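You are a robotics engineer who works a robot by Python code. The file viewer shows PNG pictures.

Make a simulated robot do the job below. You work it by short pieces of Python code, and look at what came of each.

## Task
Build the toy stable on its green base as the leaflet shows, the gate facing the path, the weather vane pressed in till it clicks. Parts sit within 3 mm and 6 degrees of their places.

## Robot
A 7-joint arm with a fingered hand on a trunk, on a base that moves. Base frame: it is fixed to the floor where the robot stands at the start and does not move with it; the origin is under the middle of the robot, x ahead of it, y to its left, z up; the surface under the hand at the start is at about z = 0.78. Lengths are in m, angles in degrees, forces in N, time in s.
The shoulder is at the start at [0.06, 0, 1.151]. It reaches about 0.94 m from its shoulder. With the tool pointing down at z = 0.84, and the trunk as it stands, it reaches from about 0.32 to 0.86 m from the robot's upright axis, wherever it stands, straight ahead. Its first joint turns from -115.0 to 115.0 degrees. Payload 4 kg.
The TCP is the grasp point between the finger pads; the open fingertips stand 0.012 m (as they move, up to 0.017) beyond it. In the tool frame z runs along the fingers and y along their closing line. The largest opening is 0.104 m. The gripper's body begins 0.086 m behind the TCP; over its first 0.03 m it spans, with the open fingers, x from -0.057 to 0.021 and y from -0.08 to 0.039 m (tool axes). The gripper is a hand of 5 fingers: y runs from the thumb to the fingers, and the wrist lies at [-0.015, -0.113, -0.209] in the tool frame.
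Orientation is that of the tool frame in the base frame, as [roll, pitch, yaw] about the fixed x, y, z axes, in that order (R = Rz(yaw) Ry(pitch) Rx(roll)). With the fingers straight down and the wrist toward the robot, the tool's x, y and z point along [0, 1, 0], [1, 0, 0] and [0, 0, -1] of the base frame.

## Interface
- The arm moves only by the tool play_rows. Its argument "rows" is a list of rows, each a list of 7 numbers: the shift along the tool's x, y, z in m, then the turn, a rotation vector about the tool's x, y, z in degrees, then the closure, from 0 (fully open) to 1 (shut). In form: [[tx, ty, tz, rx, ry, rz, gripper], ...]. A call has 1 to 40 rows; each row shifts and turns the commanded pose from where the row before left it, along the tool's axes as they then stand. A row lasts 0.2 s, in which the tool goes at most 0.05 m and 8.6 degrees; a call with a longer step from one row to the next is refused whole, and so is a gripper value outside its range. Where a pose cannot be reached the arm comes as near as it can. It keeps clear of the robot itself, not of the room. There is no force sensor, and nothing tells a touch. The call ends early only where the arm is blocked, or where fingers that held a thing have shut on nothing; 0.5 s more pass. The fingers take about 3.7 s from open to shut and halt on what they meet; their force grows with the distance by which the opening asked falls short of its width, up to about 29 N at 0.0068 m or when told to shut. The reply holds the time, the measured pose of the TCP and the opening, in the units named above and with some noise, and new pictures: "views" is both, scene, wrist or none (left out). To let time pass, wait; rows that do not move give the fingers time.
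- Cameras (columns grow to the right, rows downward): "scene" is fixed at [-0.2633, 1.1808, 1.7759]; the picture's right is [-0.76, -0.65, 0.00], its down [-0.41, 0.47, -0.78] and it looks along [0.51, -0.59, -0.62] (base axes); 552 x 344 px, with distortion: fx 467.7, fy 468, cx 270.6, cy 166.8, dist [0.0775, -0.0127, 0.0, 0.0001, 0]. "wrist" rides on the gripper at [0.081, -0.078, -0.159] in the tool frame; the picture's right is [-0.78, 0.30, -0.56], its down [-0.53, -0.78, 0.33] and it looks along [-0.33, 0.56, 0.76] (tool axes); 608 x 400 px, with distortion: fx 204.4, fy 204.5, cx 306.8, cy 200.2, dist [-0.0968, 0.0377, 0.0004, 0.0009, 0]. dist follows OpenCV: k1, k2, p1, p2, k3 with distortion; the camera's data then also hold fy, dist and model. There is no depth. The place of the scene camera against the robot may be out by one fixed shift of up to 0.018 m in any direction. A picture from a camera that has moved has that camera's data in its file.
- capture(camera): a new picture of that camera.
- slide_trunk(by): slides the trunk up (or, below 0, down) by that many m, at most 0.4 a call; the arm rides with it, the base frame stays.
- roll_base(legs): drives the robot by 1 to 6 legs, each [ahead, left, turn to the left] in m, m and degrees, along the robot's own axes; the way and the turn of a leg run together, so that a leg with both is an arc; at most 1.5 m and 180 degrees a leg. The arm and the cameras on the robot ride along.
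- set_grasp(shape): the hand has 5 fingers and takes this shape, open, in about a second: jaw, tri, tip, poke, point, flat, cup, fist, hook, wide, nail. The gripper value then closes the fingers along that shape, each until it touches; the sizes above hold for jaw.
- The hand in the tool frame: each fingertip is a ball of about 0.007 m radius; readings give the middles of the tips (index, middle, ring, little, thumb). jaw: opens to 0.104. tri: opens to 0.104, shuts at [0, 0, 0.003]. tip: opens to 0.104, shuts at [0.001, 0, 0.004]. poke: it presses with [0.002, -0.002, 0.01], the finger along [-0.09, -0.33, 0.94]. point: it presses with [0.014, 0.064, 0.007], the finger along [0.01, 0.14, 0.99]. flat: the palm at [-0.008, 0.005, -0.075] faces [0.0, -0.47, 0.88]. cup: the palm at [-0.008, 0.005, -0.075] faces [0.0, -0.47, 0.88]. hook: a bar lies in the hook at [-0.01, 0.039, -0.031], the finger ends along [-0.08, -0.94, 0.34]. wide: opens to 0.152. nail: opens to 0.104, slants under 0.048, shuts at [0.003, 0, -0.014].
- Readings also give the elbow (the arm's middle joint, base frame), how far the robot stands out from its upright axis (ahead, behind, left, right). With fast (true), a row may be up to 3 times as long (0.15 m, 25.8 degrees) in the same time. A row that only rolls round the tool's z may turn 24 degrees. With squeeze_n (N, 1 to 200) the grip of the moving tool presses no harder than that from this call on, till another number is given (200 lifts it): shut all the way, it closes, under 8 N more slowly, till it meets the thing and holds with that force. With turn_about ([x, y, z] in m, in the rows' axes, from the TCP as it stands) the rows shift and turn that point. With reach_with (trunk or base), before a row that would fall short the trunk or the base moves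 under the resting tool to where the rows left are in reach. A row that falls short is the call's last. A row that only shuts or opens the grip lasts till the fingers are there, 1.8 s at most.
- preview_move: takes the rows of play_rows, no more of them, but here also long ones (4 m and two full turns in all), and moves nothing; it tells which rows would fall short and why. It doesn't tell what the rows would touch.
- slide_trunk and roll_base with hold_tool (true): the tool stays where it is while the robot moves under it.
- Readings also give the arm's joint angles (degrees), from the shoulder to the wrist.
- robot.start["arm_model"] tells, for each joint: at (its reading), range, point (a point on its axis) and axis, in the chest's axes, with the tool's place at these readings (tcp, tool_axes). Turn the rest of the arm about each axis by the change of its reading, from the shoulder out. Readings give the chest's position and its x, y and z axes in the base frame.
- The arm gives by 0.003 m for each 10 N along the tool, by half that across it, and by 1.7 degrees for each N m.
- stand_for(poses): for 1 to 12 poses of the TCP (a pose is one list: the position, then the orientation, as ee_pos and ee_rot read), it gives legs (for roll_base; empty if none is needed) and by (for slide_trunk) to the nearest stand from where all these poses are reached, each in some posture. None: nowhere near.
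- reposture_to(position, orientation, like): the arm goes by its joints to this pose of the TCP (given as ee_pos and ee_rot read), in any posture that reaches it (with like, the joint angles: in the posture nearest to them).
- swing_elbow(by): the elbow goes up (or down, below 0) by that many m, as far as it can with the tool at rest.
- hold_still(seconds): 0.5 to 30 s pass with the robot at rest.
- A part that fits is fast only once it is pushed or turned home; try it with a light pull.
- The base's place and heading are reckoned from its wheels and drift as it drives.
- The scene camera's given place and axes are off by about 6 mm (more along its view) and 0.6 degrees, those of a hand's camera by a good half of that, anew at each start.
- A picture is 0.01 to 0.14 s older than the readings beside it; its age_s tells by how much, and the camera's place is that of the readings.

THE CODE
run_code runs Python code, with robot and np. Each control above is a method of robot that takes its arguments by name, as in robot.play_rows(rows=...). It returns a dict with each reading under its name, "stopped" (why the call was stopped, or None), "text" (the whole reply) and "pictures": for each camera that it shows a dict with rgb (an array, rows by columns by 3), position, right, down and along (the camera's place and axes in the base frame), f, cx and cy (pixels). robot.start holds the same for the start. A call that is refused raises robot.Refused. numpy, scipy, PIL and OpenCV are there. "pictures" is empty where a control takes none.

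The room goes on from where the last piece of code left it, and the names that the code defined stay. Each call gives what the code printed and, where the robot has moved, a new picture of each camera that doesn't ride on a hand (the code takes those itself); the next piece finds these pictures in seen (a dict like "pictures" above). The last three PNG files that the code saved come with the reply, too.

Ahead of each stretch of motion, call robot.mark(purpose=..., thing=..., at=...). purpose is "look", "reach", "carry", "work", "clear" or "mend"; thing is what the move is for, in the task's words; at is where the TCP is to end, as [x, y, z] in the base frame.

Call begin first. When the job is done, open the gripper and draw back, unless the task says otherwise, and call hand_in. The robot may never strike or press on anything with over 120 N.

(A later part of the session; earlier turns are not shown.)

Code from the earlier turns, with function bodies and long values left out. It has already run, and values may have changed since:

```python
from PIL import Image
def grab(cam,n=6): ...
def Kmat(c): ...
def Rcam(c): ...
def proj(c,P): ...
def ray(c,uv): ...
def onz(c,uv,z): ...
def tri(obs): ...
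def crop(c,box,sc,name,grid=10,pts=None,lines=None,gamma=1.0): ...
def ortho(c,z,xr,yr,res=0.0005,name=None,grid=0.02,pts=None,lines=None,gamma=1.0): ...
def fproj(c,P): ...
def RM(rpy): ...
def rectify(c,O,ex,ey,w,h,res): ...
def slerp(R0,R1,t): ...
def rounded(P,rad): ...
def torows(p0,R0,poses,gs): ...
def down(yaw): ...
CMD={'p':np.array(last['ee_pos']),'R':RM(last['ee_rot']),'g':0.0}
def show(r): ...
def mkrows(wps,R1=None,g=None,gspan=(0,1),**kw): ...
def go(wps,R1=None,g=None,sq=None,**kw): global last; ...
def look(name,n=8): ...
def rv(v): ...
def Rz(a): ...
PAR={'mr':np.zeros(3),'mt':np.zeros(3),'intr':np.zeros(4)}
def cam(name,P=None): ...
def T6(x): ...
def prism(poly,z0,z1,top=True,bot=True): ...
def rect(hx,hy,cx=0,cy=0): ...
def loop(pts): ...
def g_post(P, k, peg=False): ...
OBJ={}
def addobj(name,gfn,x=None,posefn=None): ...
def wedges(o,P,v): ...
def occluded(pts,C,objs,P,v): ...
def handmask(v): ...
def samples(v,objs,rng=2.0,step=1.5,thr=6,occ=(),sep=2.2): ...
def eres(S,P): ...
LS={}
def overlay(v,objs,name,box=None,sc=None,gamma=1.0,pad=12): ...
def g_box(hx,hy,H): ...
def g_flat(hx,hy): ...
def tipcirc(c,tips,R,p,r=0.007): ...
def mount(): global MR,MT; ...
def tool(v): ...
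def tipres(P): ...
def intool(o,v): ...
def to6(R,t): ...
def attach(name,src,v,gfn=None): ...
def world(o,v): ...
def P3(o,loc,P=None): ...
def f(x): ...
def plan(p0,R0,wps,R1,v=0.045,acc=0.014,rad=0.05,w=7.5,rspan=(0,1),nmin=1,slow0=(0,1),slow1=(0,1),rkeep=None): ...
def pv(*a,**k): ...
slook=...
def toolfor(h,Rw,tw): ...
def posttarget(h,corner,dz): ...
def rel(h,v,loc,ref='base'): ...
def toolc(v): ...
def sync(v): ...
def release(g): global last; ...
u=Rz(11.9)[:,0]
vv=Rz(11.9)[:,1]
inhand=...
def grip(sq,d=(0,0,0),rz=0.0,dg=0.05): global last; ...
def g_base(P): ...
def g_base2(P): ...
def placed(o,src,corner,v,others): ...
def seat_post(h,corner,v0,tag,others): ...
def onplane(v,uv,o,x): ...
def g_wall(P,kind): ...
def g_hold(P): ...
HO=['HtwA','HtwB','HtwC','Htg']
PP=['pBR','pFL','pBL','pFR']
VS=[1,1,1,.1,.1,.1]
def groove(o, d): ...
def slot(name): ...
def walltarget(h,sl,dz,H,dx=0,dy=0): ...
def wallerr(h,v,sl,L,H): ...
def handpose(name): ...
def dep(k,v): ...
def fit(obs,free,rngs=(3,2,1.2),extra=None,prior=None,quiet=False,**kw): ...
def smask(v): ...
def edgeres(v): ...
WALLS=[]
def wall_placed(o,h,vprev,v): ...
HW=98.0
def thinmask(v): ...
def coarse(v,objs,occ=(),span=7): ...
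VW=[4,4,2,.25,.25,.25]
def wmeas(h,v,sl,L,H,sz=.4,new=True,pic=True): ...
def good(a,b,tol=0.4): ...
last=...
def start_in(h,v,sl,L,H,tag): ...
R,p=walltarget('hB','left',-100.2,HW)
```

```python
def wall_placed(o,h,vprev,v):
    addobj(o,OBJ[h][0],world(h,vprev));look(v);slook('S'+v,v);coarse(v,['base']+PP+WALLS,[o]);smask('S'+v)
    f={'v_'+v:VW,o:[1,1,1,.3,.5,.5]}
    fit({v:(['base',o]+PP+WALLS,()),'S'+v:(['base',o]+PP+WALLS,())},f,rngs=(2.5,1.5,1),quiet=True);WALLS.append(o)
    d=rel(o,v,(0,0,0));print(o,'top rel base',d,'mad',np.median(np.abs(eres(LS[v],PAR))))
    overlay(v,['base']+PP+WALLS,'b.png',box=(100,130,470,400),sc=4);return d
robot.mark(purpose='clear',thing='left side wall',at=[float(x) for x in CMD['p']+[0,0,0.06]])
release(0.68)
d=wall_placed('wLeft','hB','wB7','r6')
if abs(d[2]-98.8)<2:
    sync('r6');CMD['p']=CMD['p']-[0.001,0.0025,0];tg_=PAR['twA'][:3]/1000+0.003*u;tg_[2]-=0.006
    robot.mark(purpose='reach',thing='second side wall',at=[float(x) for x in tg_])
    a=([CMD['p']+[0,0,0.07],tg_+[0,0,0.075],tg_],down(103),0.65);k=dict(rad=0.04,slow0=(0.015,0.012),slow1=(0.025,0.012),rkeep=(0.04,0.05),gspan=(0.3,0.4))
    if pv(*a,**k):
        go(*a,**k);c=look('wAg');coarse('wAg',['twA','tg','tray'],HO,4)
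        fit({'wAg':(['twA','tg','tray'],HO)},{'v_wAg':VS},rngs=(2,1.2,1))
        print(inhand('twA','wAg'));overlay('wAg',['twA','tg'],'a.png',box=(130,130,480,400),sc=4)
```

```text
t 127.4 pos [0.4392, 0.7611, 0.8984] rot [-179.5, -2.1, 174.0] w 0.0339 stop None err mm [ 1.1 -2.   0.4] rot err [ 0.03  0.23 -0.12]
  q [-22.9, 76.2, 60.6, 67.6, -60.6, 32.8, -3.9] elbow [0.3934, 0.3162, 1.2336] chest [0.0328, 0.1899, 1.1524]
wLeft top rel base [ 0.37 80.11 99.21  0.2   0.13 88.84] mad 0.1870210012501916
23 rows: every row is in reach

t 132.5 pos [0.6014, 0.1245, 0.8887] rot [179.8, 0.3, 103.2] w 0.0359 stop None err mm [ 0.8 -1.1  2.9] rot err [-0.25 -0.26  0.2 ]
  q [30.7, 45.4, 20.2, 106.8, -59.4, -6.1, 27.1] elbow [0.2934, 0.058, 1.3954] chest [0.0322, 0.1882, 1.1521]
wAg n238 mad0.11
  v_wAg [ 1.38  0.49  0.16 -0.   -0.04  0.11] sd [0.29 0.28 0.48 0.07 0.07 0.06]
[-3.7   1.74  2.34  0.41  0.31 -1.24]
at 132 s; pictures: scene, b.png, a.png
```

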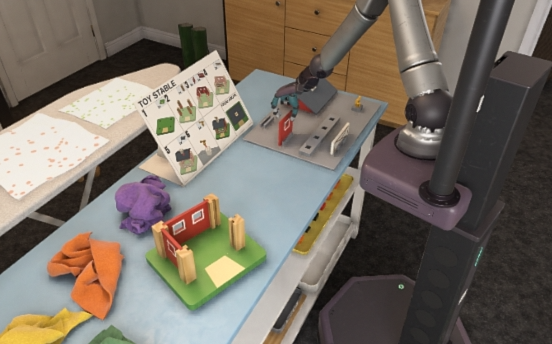

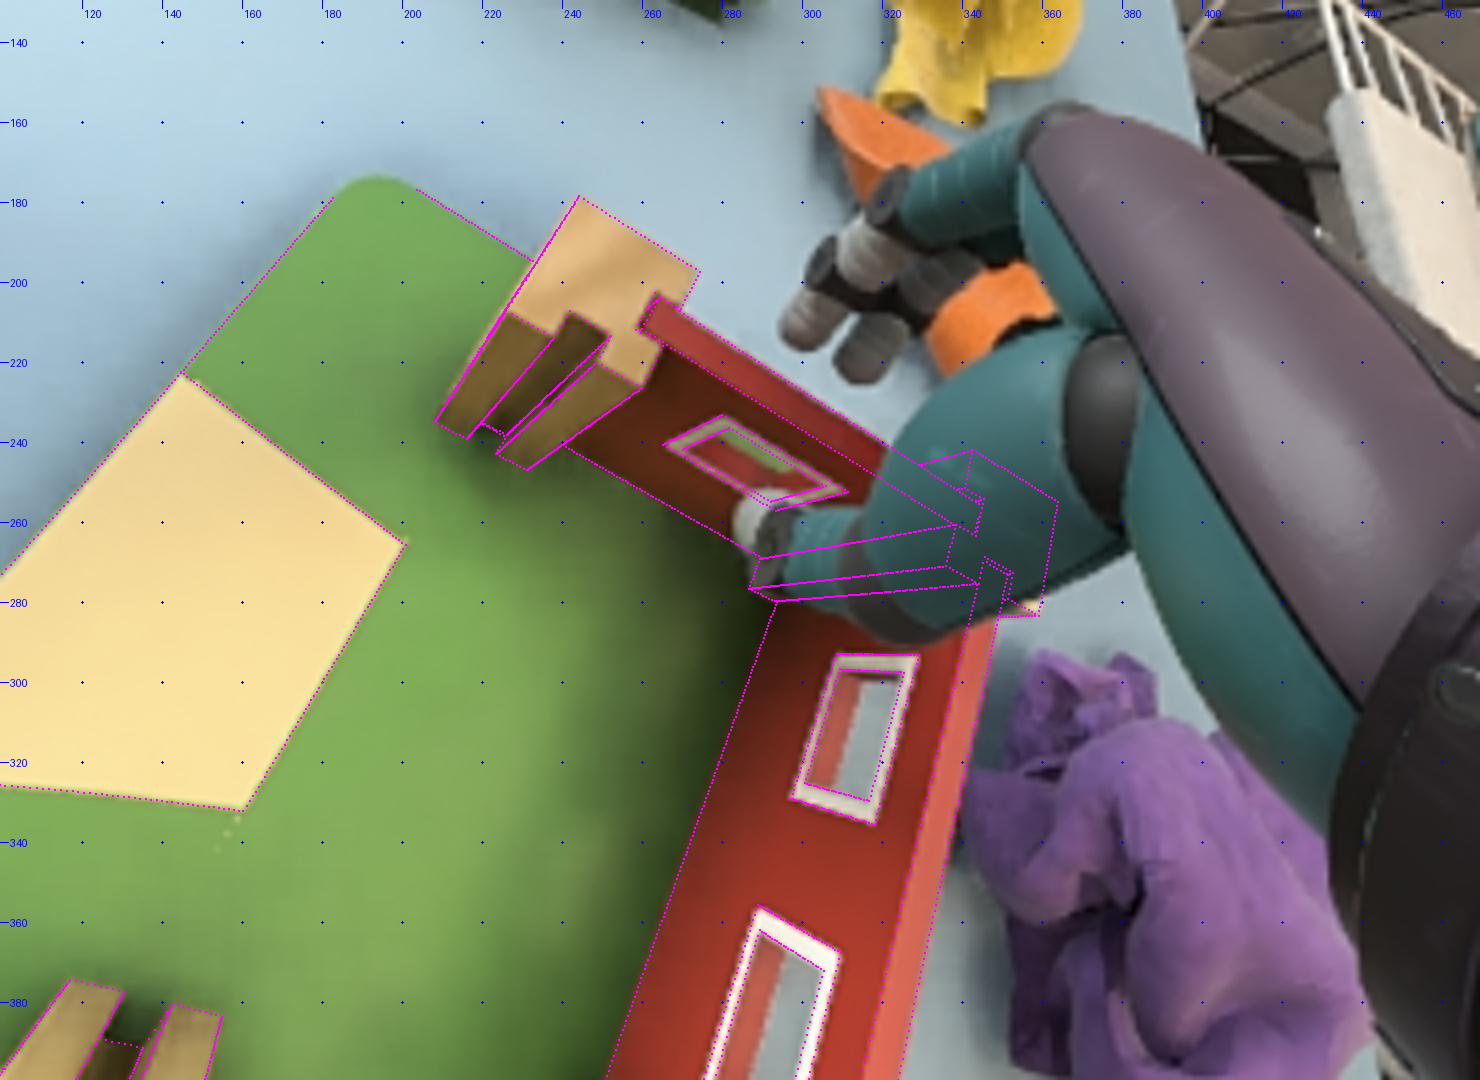

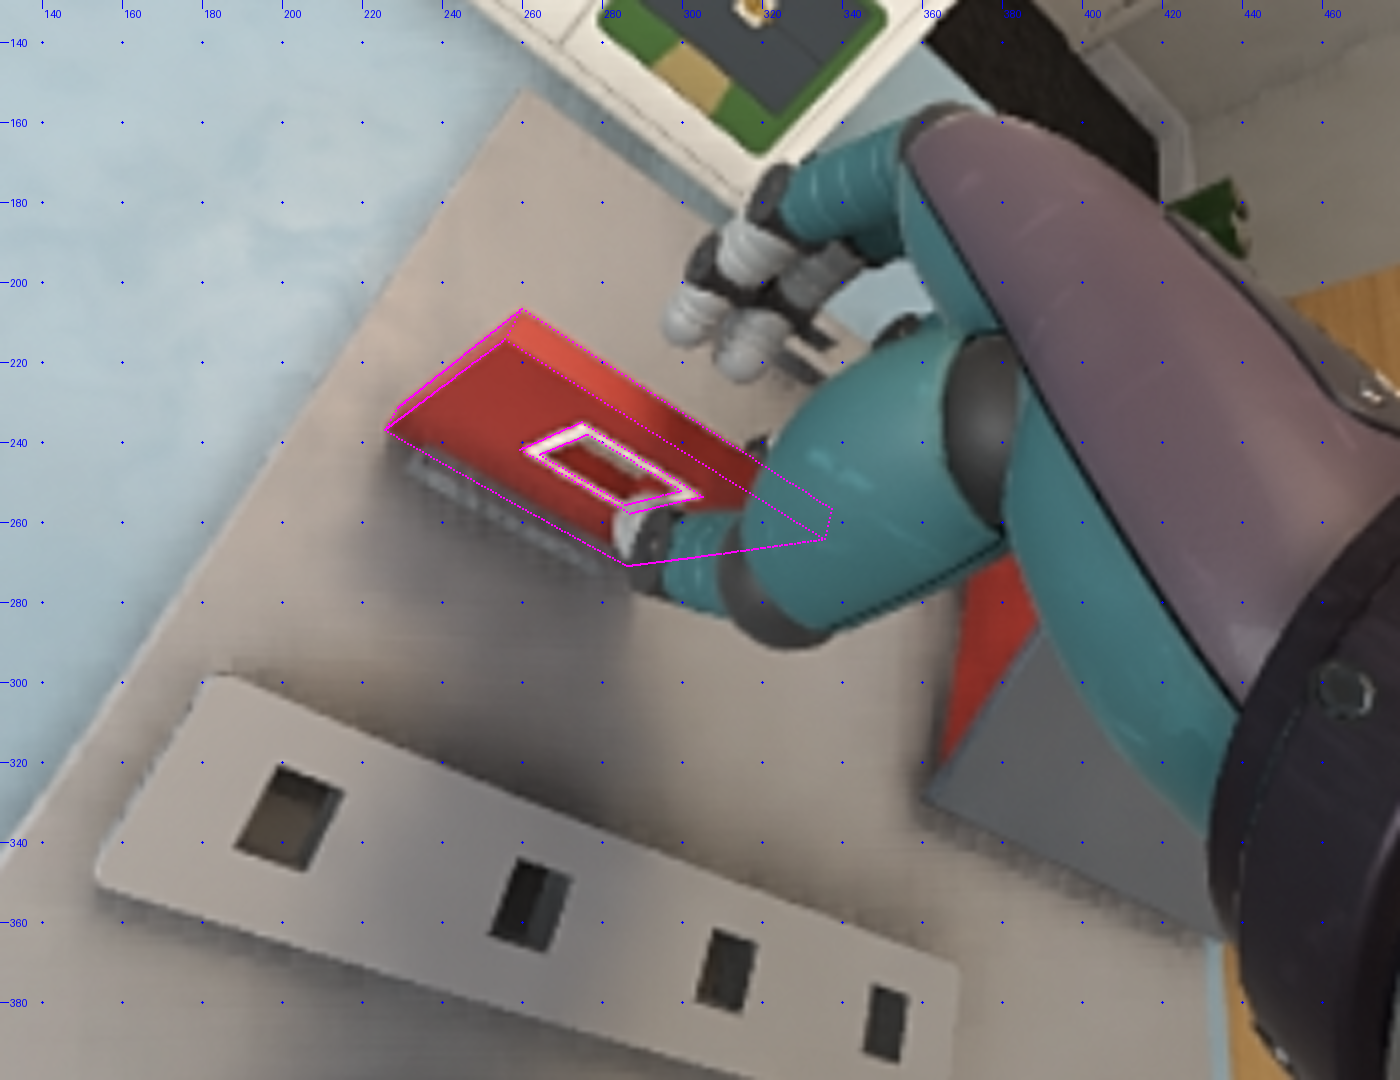

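```python
def after_grip(h,src,v,others,zexp):
    r=last;c=look(v);thinmask(v);attach(h,src,v);tp=np.array(r['fingertips']);yc=((tp[0,1]+tp[1,1])/2+tp[4,1])*500-0.5
    Hh=-OBJ[src][0](PAR)[1][0,0,2]*1000
    PAR[h][4]=np.degrees((yc-PAR[h][0])/Hh);PAR[h][0]=yc;PAR[h][2]=zexp
    fit({v:([h]+others,HO)},{'v_'+v:VS,h:[3,3,.5,.5,3,3]},rngs=(3,2.5,1.5,1))
    overlay(v,[h],'b.png',pad=20,sc=6);return (tp[0,1]+tp[1,1])/2-tp[4,1]
sync('wAg');r=grip(14,(0.0013,0,0.005),dg=0.03)
gap=after_grip('hA','twA','wAc',['tray'],7.3);print(gap)
if gap>0.016:
    sync('wAc');PAR['hA'][4:]=[-0.5,-1.2];R,p=walltarget('hA','right',8,HW);p=p-[0.001,0.0025,0];print(p)
    robot.mark(purpose='carry',thing='side wall into the grooves of the right posts',at=[float(x) for x in p-[0,0,0.108]])
    a=([CMD['p']+[0,0,0.10],[0.45,0.45,1.04],[p[0],p[1],1.04],p],R);k=dict(rad=[0.07,0.07,0.028],slow0=(0.02,0.01),slow1=(0.015,0.01),rkeep=(0.05,0.04),v=0.04,acc=0.012)
    if pv(*a,**k):
        r=go(*a,sq=200,**k);print(r['fingertips'])
        wmeas('hA','wA1','right',91.7,HW,sz=.7)
        o2={'wA1':(['base','hA']+PP+WALLS,()),'SwA1':(['base','hA']+PP+WALLS,()),'r6':(['base']+PP+WALLS,()),'r5':(['base','pBR','pFR'],['pBL','pFL','wBack']),'r4':(['base','pFR'],['pBL','pBR','pFL']),'wC2':(['base','pFR'],['pBL','pBR','hC','pFL'])}
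        f2={'v_wA1':VW,'v_r6':VW,'v_r5':VS,'v_r4':VS,'v_wC2':VS,'v_S':[15,15,15,.7,.7,.7],'hA':[2,2,.5,1,3,3],'wBack':[1,1,1,.1,.5,.5],'wLeft':[1,1,1,.1,.5,.5]}
        for o in PP:f2[o]=[1,1,.3,.1,.1,1]
        fit(o2,f2,rngs=(1.5,1,1),quiet=True)
        for n_ in('back','front','right','left'):print(n_,slot(n_),PAR['slot_'+n_])
        wallerr('hA','wA1','right',91.7,HW)
        overlay('wA1',['hA','base']+PP+WALLS,'a.png',box=(140,120,400,340),sc=6)
```

```text
t 135.9 pos [0.6008, 0.126, 0.8838] rot [179.7, 0.4, 103.1] w 0.0033 stop None err mm [-0.6  0.7 -0.6] rot err [ 0.03 -0.02 -0.22]
  q [28.1, 45.5, 17.4, 106.9, -57.6, -7.8, 26.6] elbow [0.3014, 0.0669, 1.3952] chest [0.0319, 0.188, 1.1522]
  tips [[0.0105, 0.0061, 0.0043], [-0.0081, 0.0056, 0.0031], [0.0002, -0.0121, 0.0033]]
wAc n209 mad0.13
  v_wAc [ 0.84 -0.43  0.66 -0.02 -0.06  0.07] sd [0.76 0.42 0.83 0.09 0.09 0.08]
  hA [-3.4  -0.45  7.33  0.4   0.54  0.29] sd [0.26 0.21 0.47 0.23 0.32 0.31]
0.01795
[0.4177 0.6023 1.0066]
21 rows: every row is in reach

t 141.3 pos [0.4196, 0.6034, 1.0087] rot [-180.0, 0.1, 174.5] w 0.0018 stop None err mm [1.9 1.1 2.1] rot err [ 0.53  0.25 -0.12]
  q [5.1, 56.5, 71.8, 99.8, -57.4, 32.3, -1.7] elbow [0.3702, 0.1604, 1.3426] chest [0.0327, 0.1888, 1.1517]
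[[0.0086, 0.0044, 0.0047], [-0.0088, 0.0057, 0.003], [-0.025, -0.0045, -0.0654], [-0.0373, -0.0058, -0.0698], [-0.0002, -0.0107, 0.0015]]
  hA [-2.94 -0.73  7.72 -0.38  1.18  1.62] v [ 2.25  2.39 -0.36 -0.04  0.13  0.02] tool err [0.88 3.05 2.07] wA1 n590 mad0.10 SwA1 n569 mad0.10
  ends across: -3.37 1.02  along -0.95  heights 10.1 10.8  tilt [-0.48  1.24  2.74]
back 142.51336709525685 [482.8899 674.2286 907.9633   0.       0.      -6.8998]
front 143.3126910250152 [373.7707 687.502  907.9633   0.       0.      -6.6298]
right 92.84924664739268 [418.7932 601.3508 907.9633   0.       0.      83.4053]
left 93.21877891168344 [437.5929 760.257  907.9633   0.       0.      82.5987]
  ends across: -3.44 0.95  along -0.82  heights 10.4 11.2  tilt [-0.54  1.22  2.74]
at 141 s; pictures: scene, b.png, a.png
```

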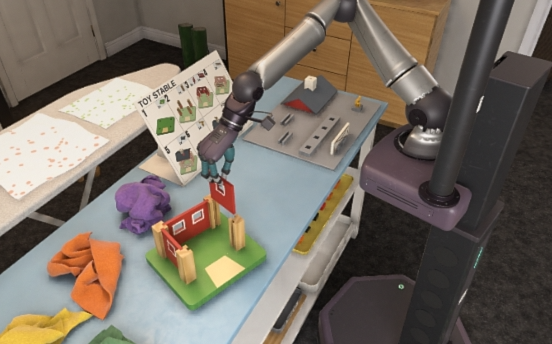

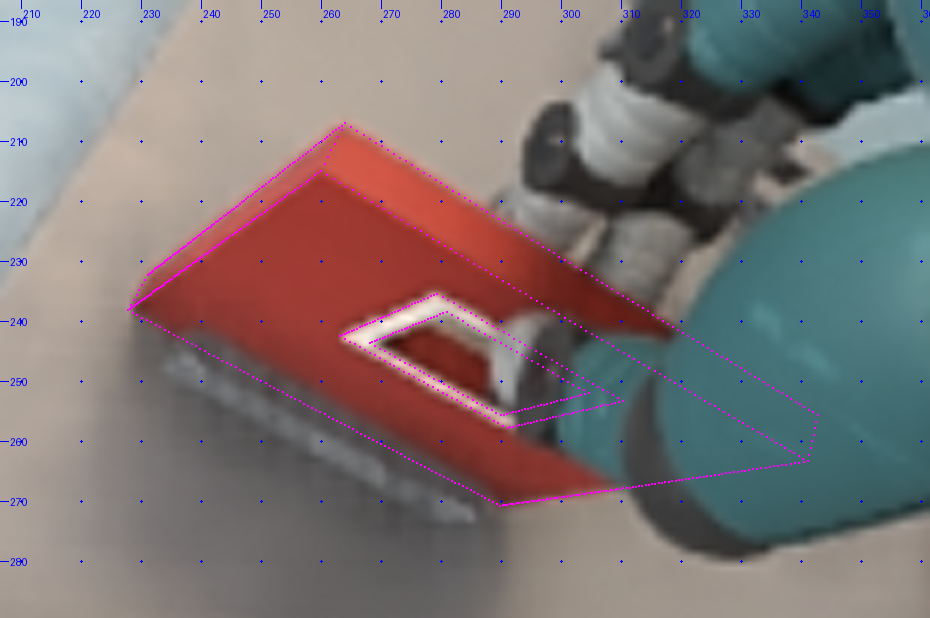

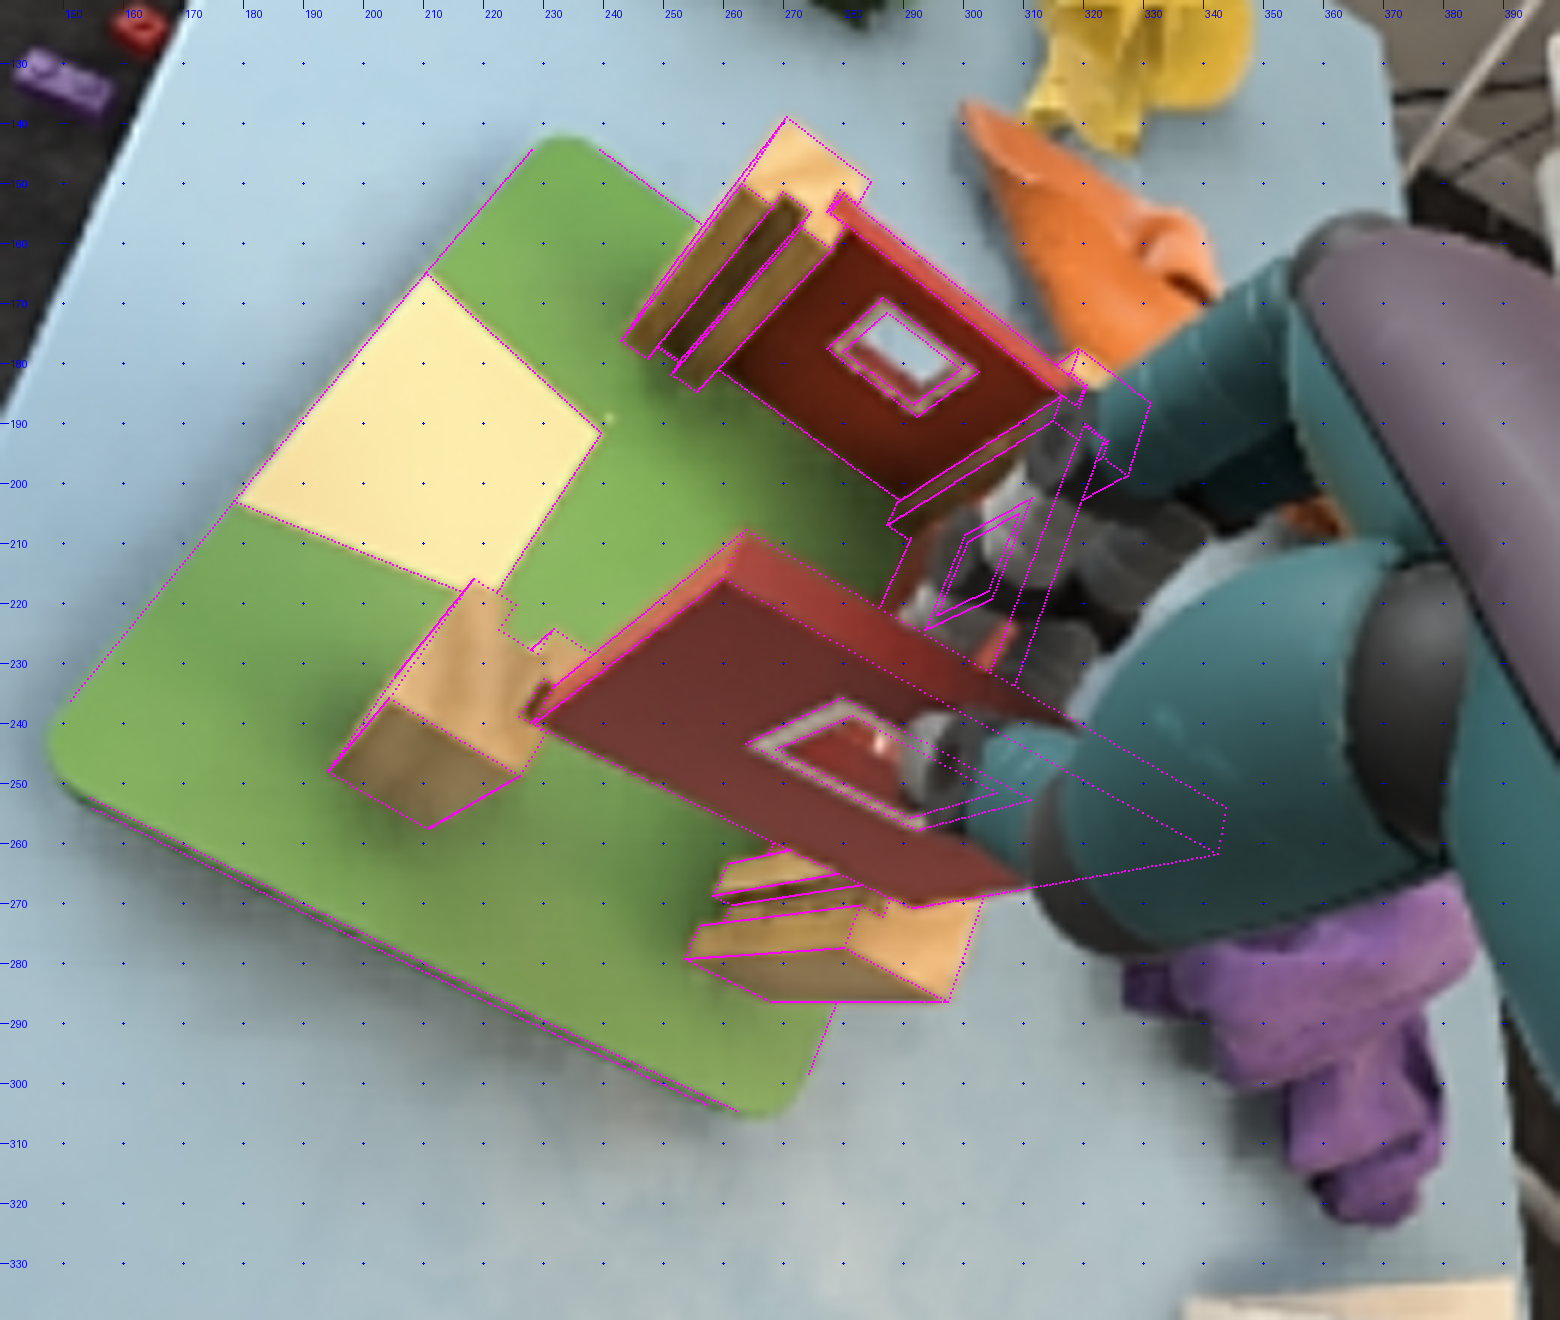

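```python
vv_=start_in('hA','wA1','right',91.7,HW,'wA2');print(vv_,np.array(last['fingertips'])[[0,1,4]].tolist())
```

```text
t 142.3 pos [0.4193, 0.6029, 1.0007] rot [178.9, -0.3, 171.7] w 0.0018 stop None err mm [ 0.8 -1.6 -0.1] rot err [-0.09 -0.09 -0.08]
  q [5.1, 55.5, 69.7, 101.7, -60.1, 28.4, 3.6] elbow [0.367, 0.1583, 1.3463] chest [0.0326, 0.1889, 1.1515]
  hA [-3.05 -0.66  7.89 -0.45  1.15  1.6 ] v [ 1.47  2.65 -0.05 -0.03  0.14  0.01] tool err [ 0.09 -0.81 -0.2 ] wA2a n602 mad0.10 SwA2a n577 mad0.10
  ends across: -0.95 -1.12  along -0.28  heights 2.4 2.5  tilt [-0.11  0.08 -0.11]
None [[0.0086, 0.0044, 0.0047], [-0.0088, 0.0057, 0.003], [-0.0002, -0.0107, 0.0015]]
at 142 s; pictures: scene, a.png
```

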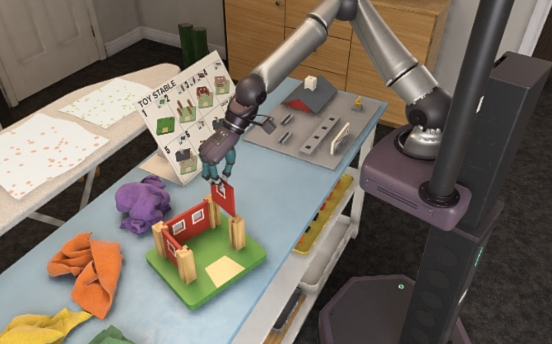

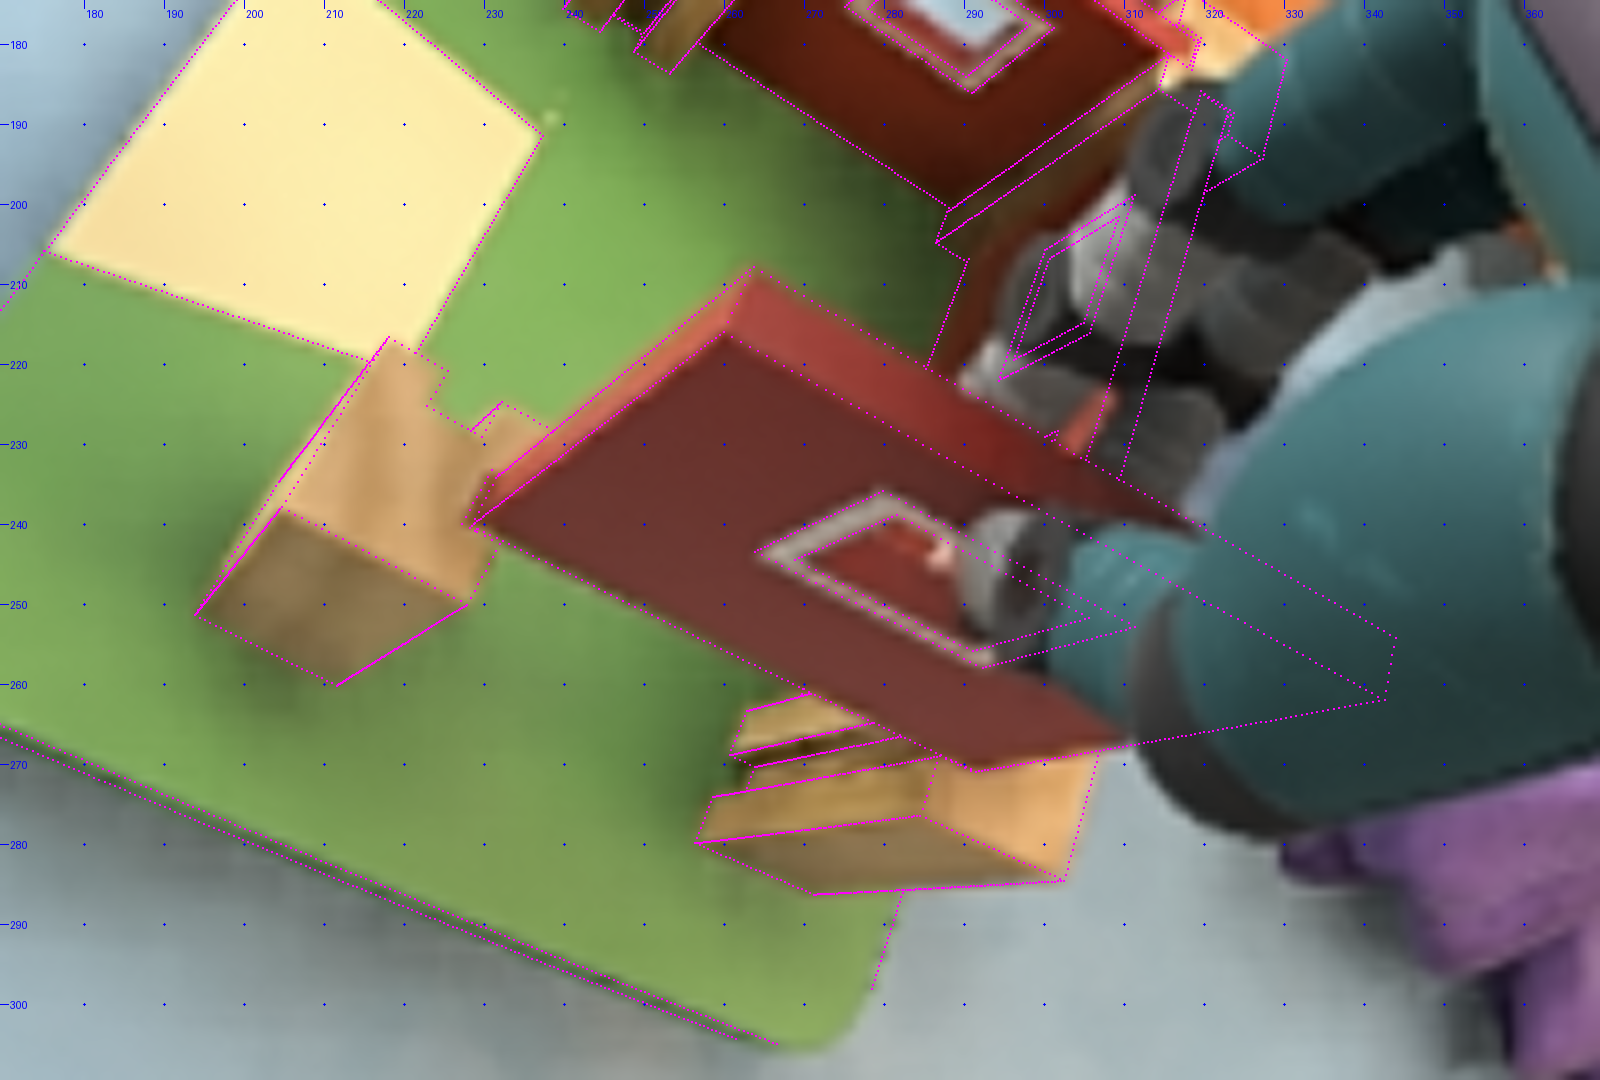

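```python
def enter(h,v,sl,L,H,v2,z=2.0):
    sync(v);R,p=walltarget(h,sl,-4.5,H);_,p1=walltarget(h,sl,z,H)
    go([p1,p],R,v=0.004,acc=0.003,rad=0.0003,rspan=(0,.15),slow0=(0.002,0.0012))
    return wmeas(h,v2,sl,L,H,sz=2)
h0=PAR['hA'].copy();a,b=enter('hA','wA2a','right',91.7,HW,'wA3')
if max(a[2],b[2])<-2.8 and np.abs(PAR['hA']-h0).max()<1.2:
    sync('wA3');R,p=walltarget('hA','right',-100.2,HW)
    go([p],R,v=0.011,acc=0.003,slow1=(0.005,0.004),rspan=(0,.15))
    a,b=wmeas('hA','wA4','right',91.7,HW,sz=2)
    overlay('wA4',['hA','base']+PP+WALLS,'a.png',box=(130,80,450,360),sc=5)
```

```text
t 143.6 pos [0.4183, 0.6026, 0.994] rot [178.9, -0.3, 171.6] w 0.0018 stop None err mm [-0.2 -2.   0.4] rot err [-0.07 -0.14 -0.21]
  q [4.5, 55.7, 68.6, 101.8, -60.7, 27.5, 4.0] elbow [0.3699, 0.1649, 1.3487] chest [0.0327, 0.1889, 1.1515]
  hA [-3.13 -0.63  8.07 -0.39  1.12  1.65] v [0.55 2.26 2.43 0.06 0.16 0.04] tool err [ 0.12 -0.45  0.61] wA3 n625 mad0.10 SwA3 n575 mad0.10
  ends across: -0.52 -0.69  along -0.29  heights -3.8 -3.6  tilt [-0.11  0.06 -0.11]
t 146.7 pos [0.4196, 0.6025, 0.9014] rot [178.8, -0.3, 172.1] w 0.0006 stop None err mm [ 1.  -2.2  3.6] rot err [ 0.06 -0.1   0.34]
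  q [-3.3, 60.9, 53.6, 101.4, -71.2, 14.7, 11.4] elbow [0.3876, 0.2006, 1.3245] chest [0.0322, 0.1885, 1.153]
  hA [-3.29 -0.68  7.33 -0.73  1.39  2.31] v [ 2.06  2.62  0.65 -0.02  0.07 -0.04] tool err [0.45 0.42 2.54] wA4 n942 mad0.10 SwA4 n512 mad0.10
  ends across: -1.04 0.47  along -1.06  heights -98.7 -98.1  tilt [-0.35  0.36  0.94]
at 147 s; pictures: scene, a.png
```

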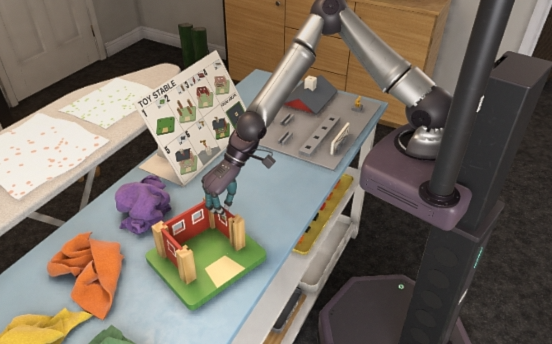

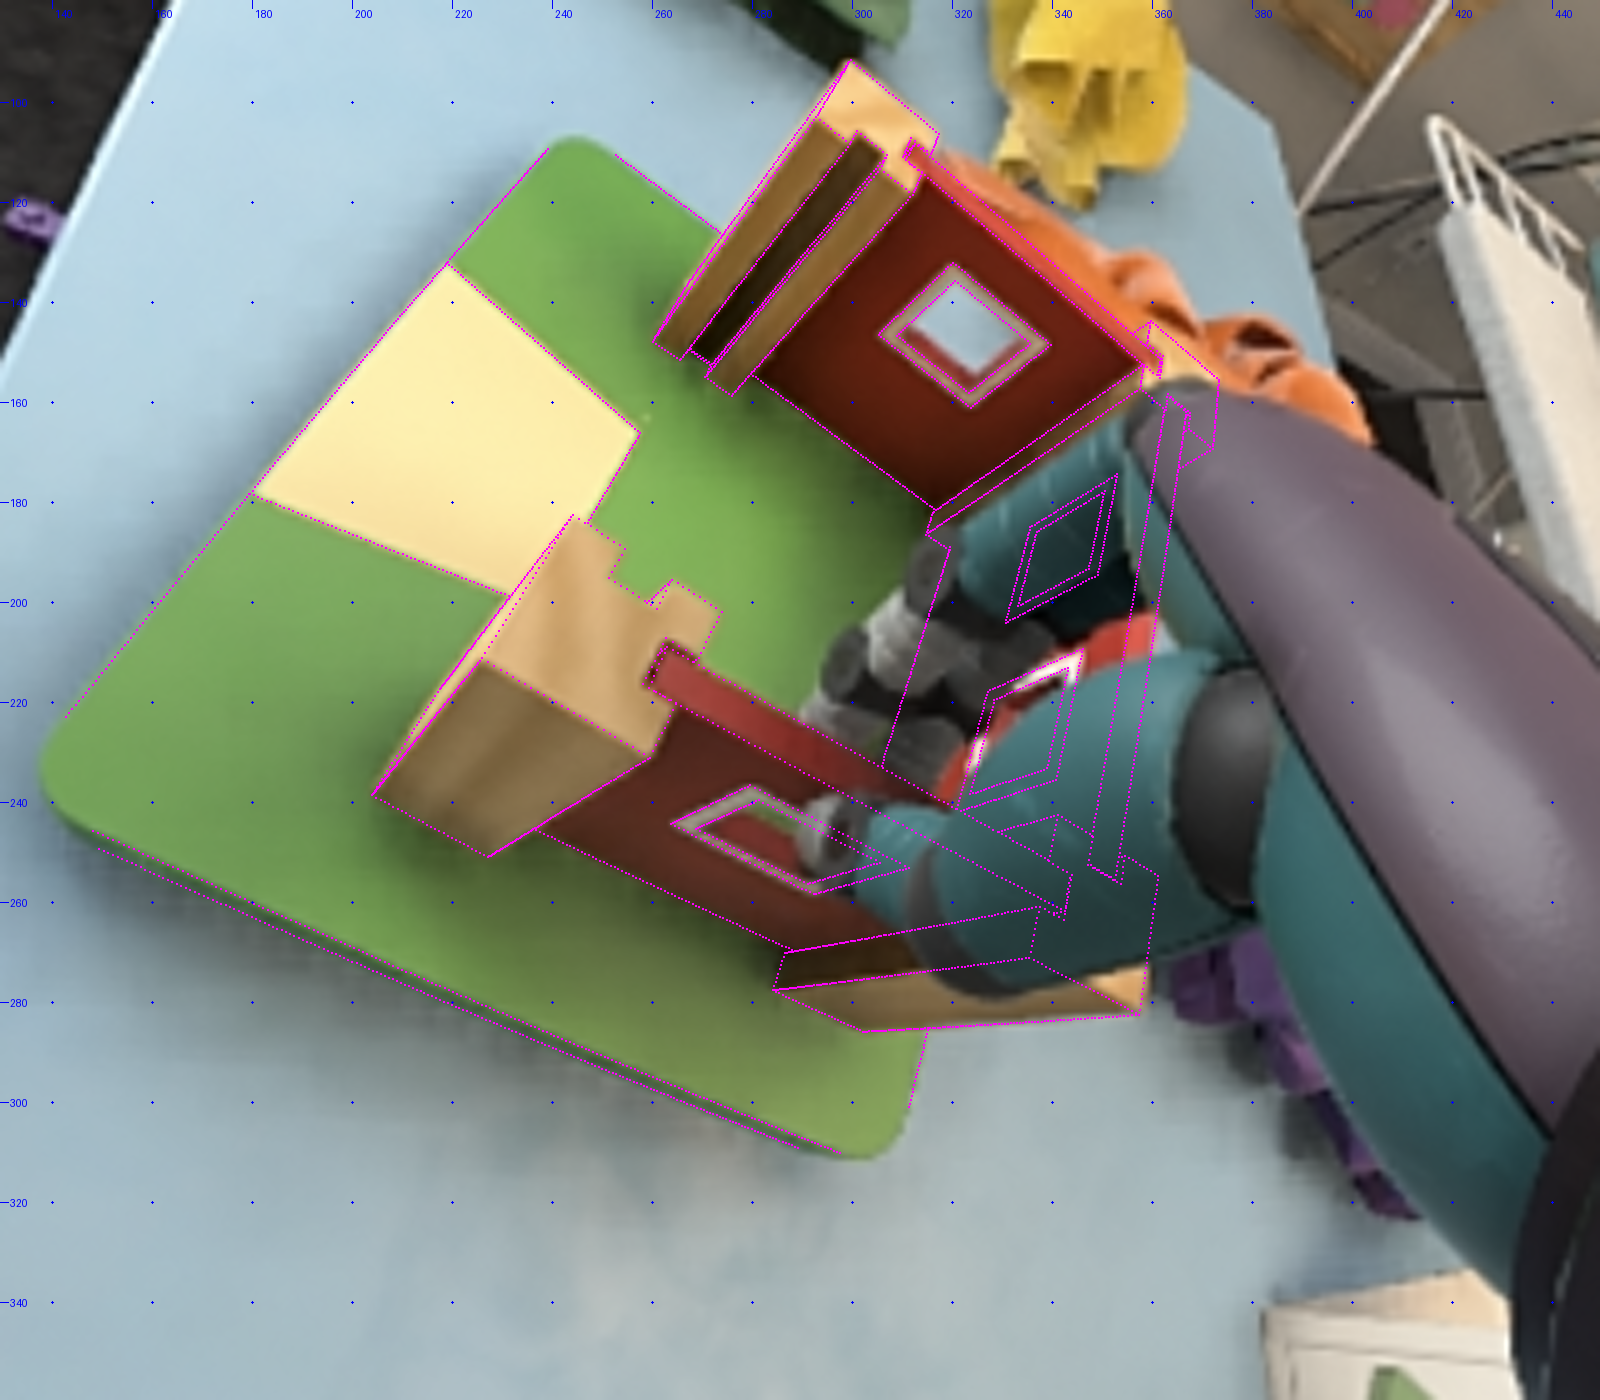

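```python
robot.mark(purpose='clear',thing='right side wall',at=[float(x) for x in CMD['p']+[0,0,0.06]])
release(0.68)
d=wall_placed('wRight','hA','wA4','r7')
if abs(d[2]-98.8)<2:
    sync('r7');CMD['p']=CMD['p']-[0.001,0.0025,0];tg_=PAR['tg'][:3]/1000+0.003*u;tg_[2]-=0.001
    robot.mark(purpose='reach',thing='gate',at=[float(x) for x in tg_])
    a=([CMD['p']+[0,0,0.065],tg_+[0,0,0.075],tg_],down(102),0.65);k=dict(rad=0.04,slow0=(0.015,0.012),slow1=(0.025,0.012),rkeep=(0.04,0.05),gspan=(0.3,0.4))
    if pv(*a,**k):
        go(*a,**k);c=look('gg');coarse('gg',['tg','tray'],HO,4)
        fit({'gg':(['tg','tray'],HO)},{'v_gg':VS},rngs=(2,1.2,1))
        print(inhand('tg','gg'));overlay('gg',['tg'],'a.png',pad=25,sc=8)
        O=P3('tg',(-4,80,10))
        Image.fromarray(np.vstack([rectify(cam(v_),O,-vv,np.array([0,0,-1.]),0.16,0.07,0.000125) for v_ in('gg','S0')])).save('c.png')
```

```text
t 149.0 pos [0.4191, 0.6028, 0.8966] rot [179.1, -0.3, 172.1] w 0.0347 stop None err mm [ 0.5 -1.9 -1.2] rot err [-0.23 -0.06  0.34]
  q [-3.6, 60.9, 53.2, 101.5, -71.5, 14.3, 11.7] elbow [0.3854, 0.2042, 1.3232] chest [0.0325, 0.1889, 1.1529]
wRight top rel base [  0.39 -79.74  99.18  -0.21  -0.35  91.18] mad 0.10922077270992464
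21 rows: every row is in reach

t 154.1 pos [0.4386, 0.0198, 0.838] rot [179.9, -0.2, 101.8] w 0.0372 stop None err mm [ 0.   0.1 -4.8] rot err [ 0.22 -0.06 -0.2 ]
  q [52.1, 47.3, 12.1, 123.5, -62.8, -25.1, 7.7] elbow [0.2393, -0.0164, 1.3875] chest [0.0326, 0.187, 1.1522]
gg n331 mad0.18
  v_gg [ 0.97 -0.76  0.4  -0.06  0.16 -0.03] sd [0.17 0.4  0.29 0.08 0.05 0.03]
[-1.24 -0.12  5.09 -0.34  0.06  0.16]
at 154 s; pictures: scene, b.png, a.png, c.png
```

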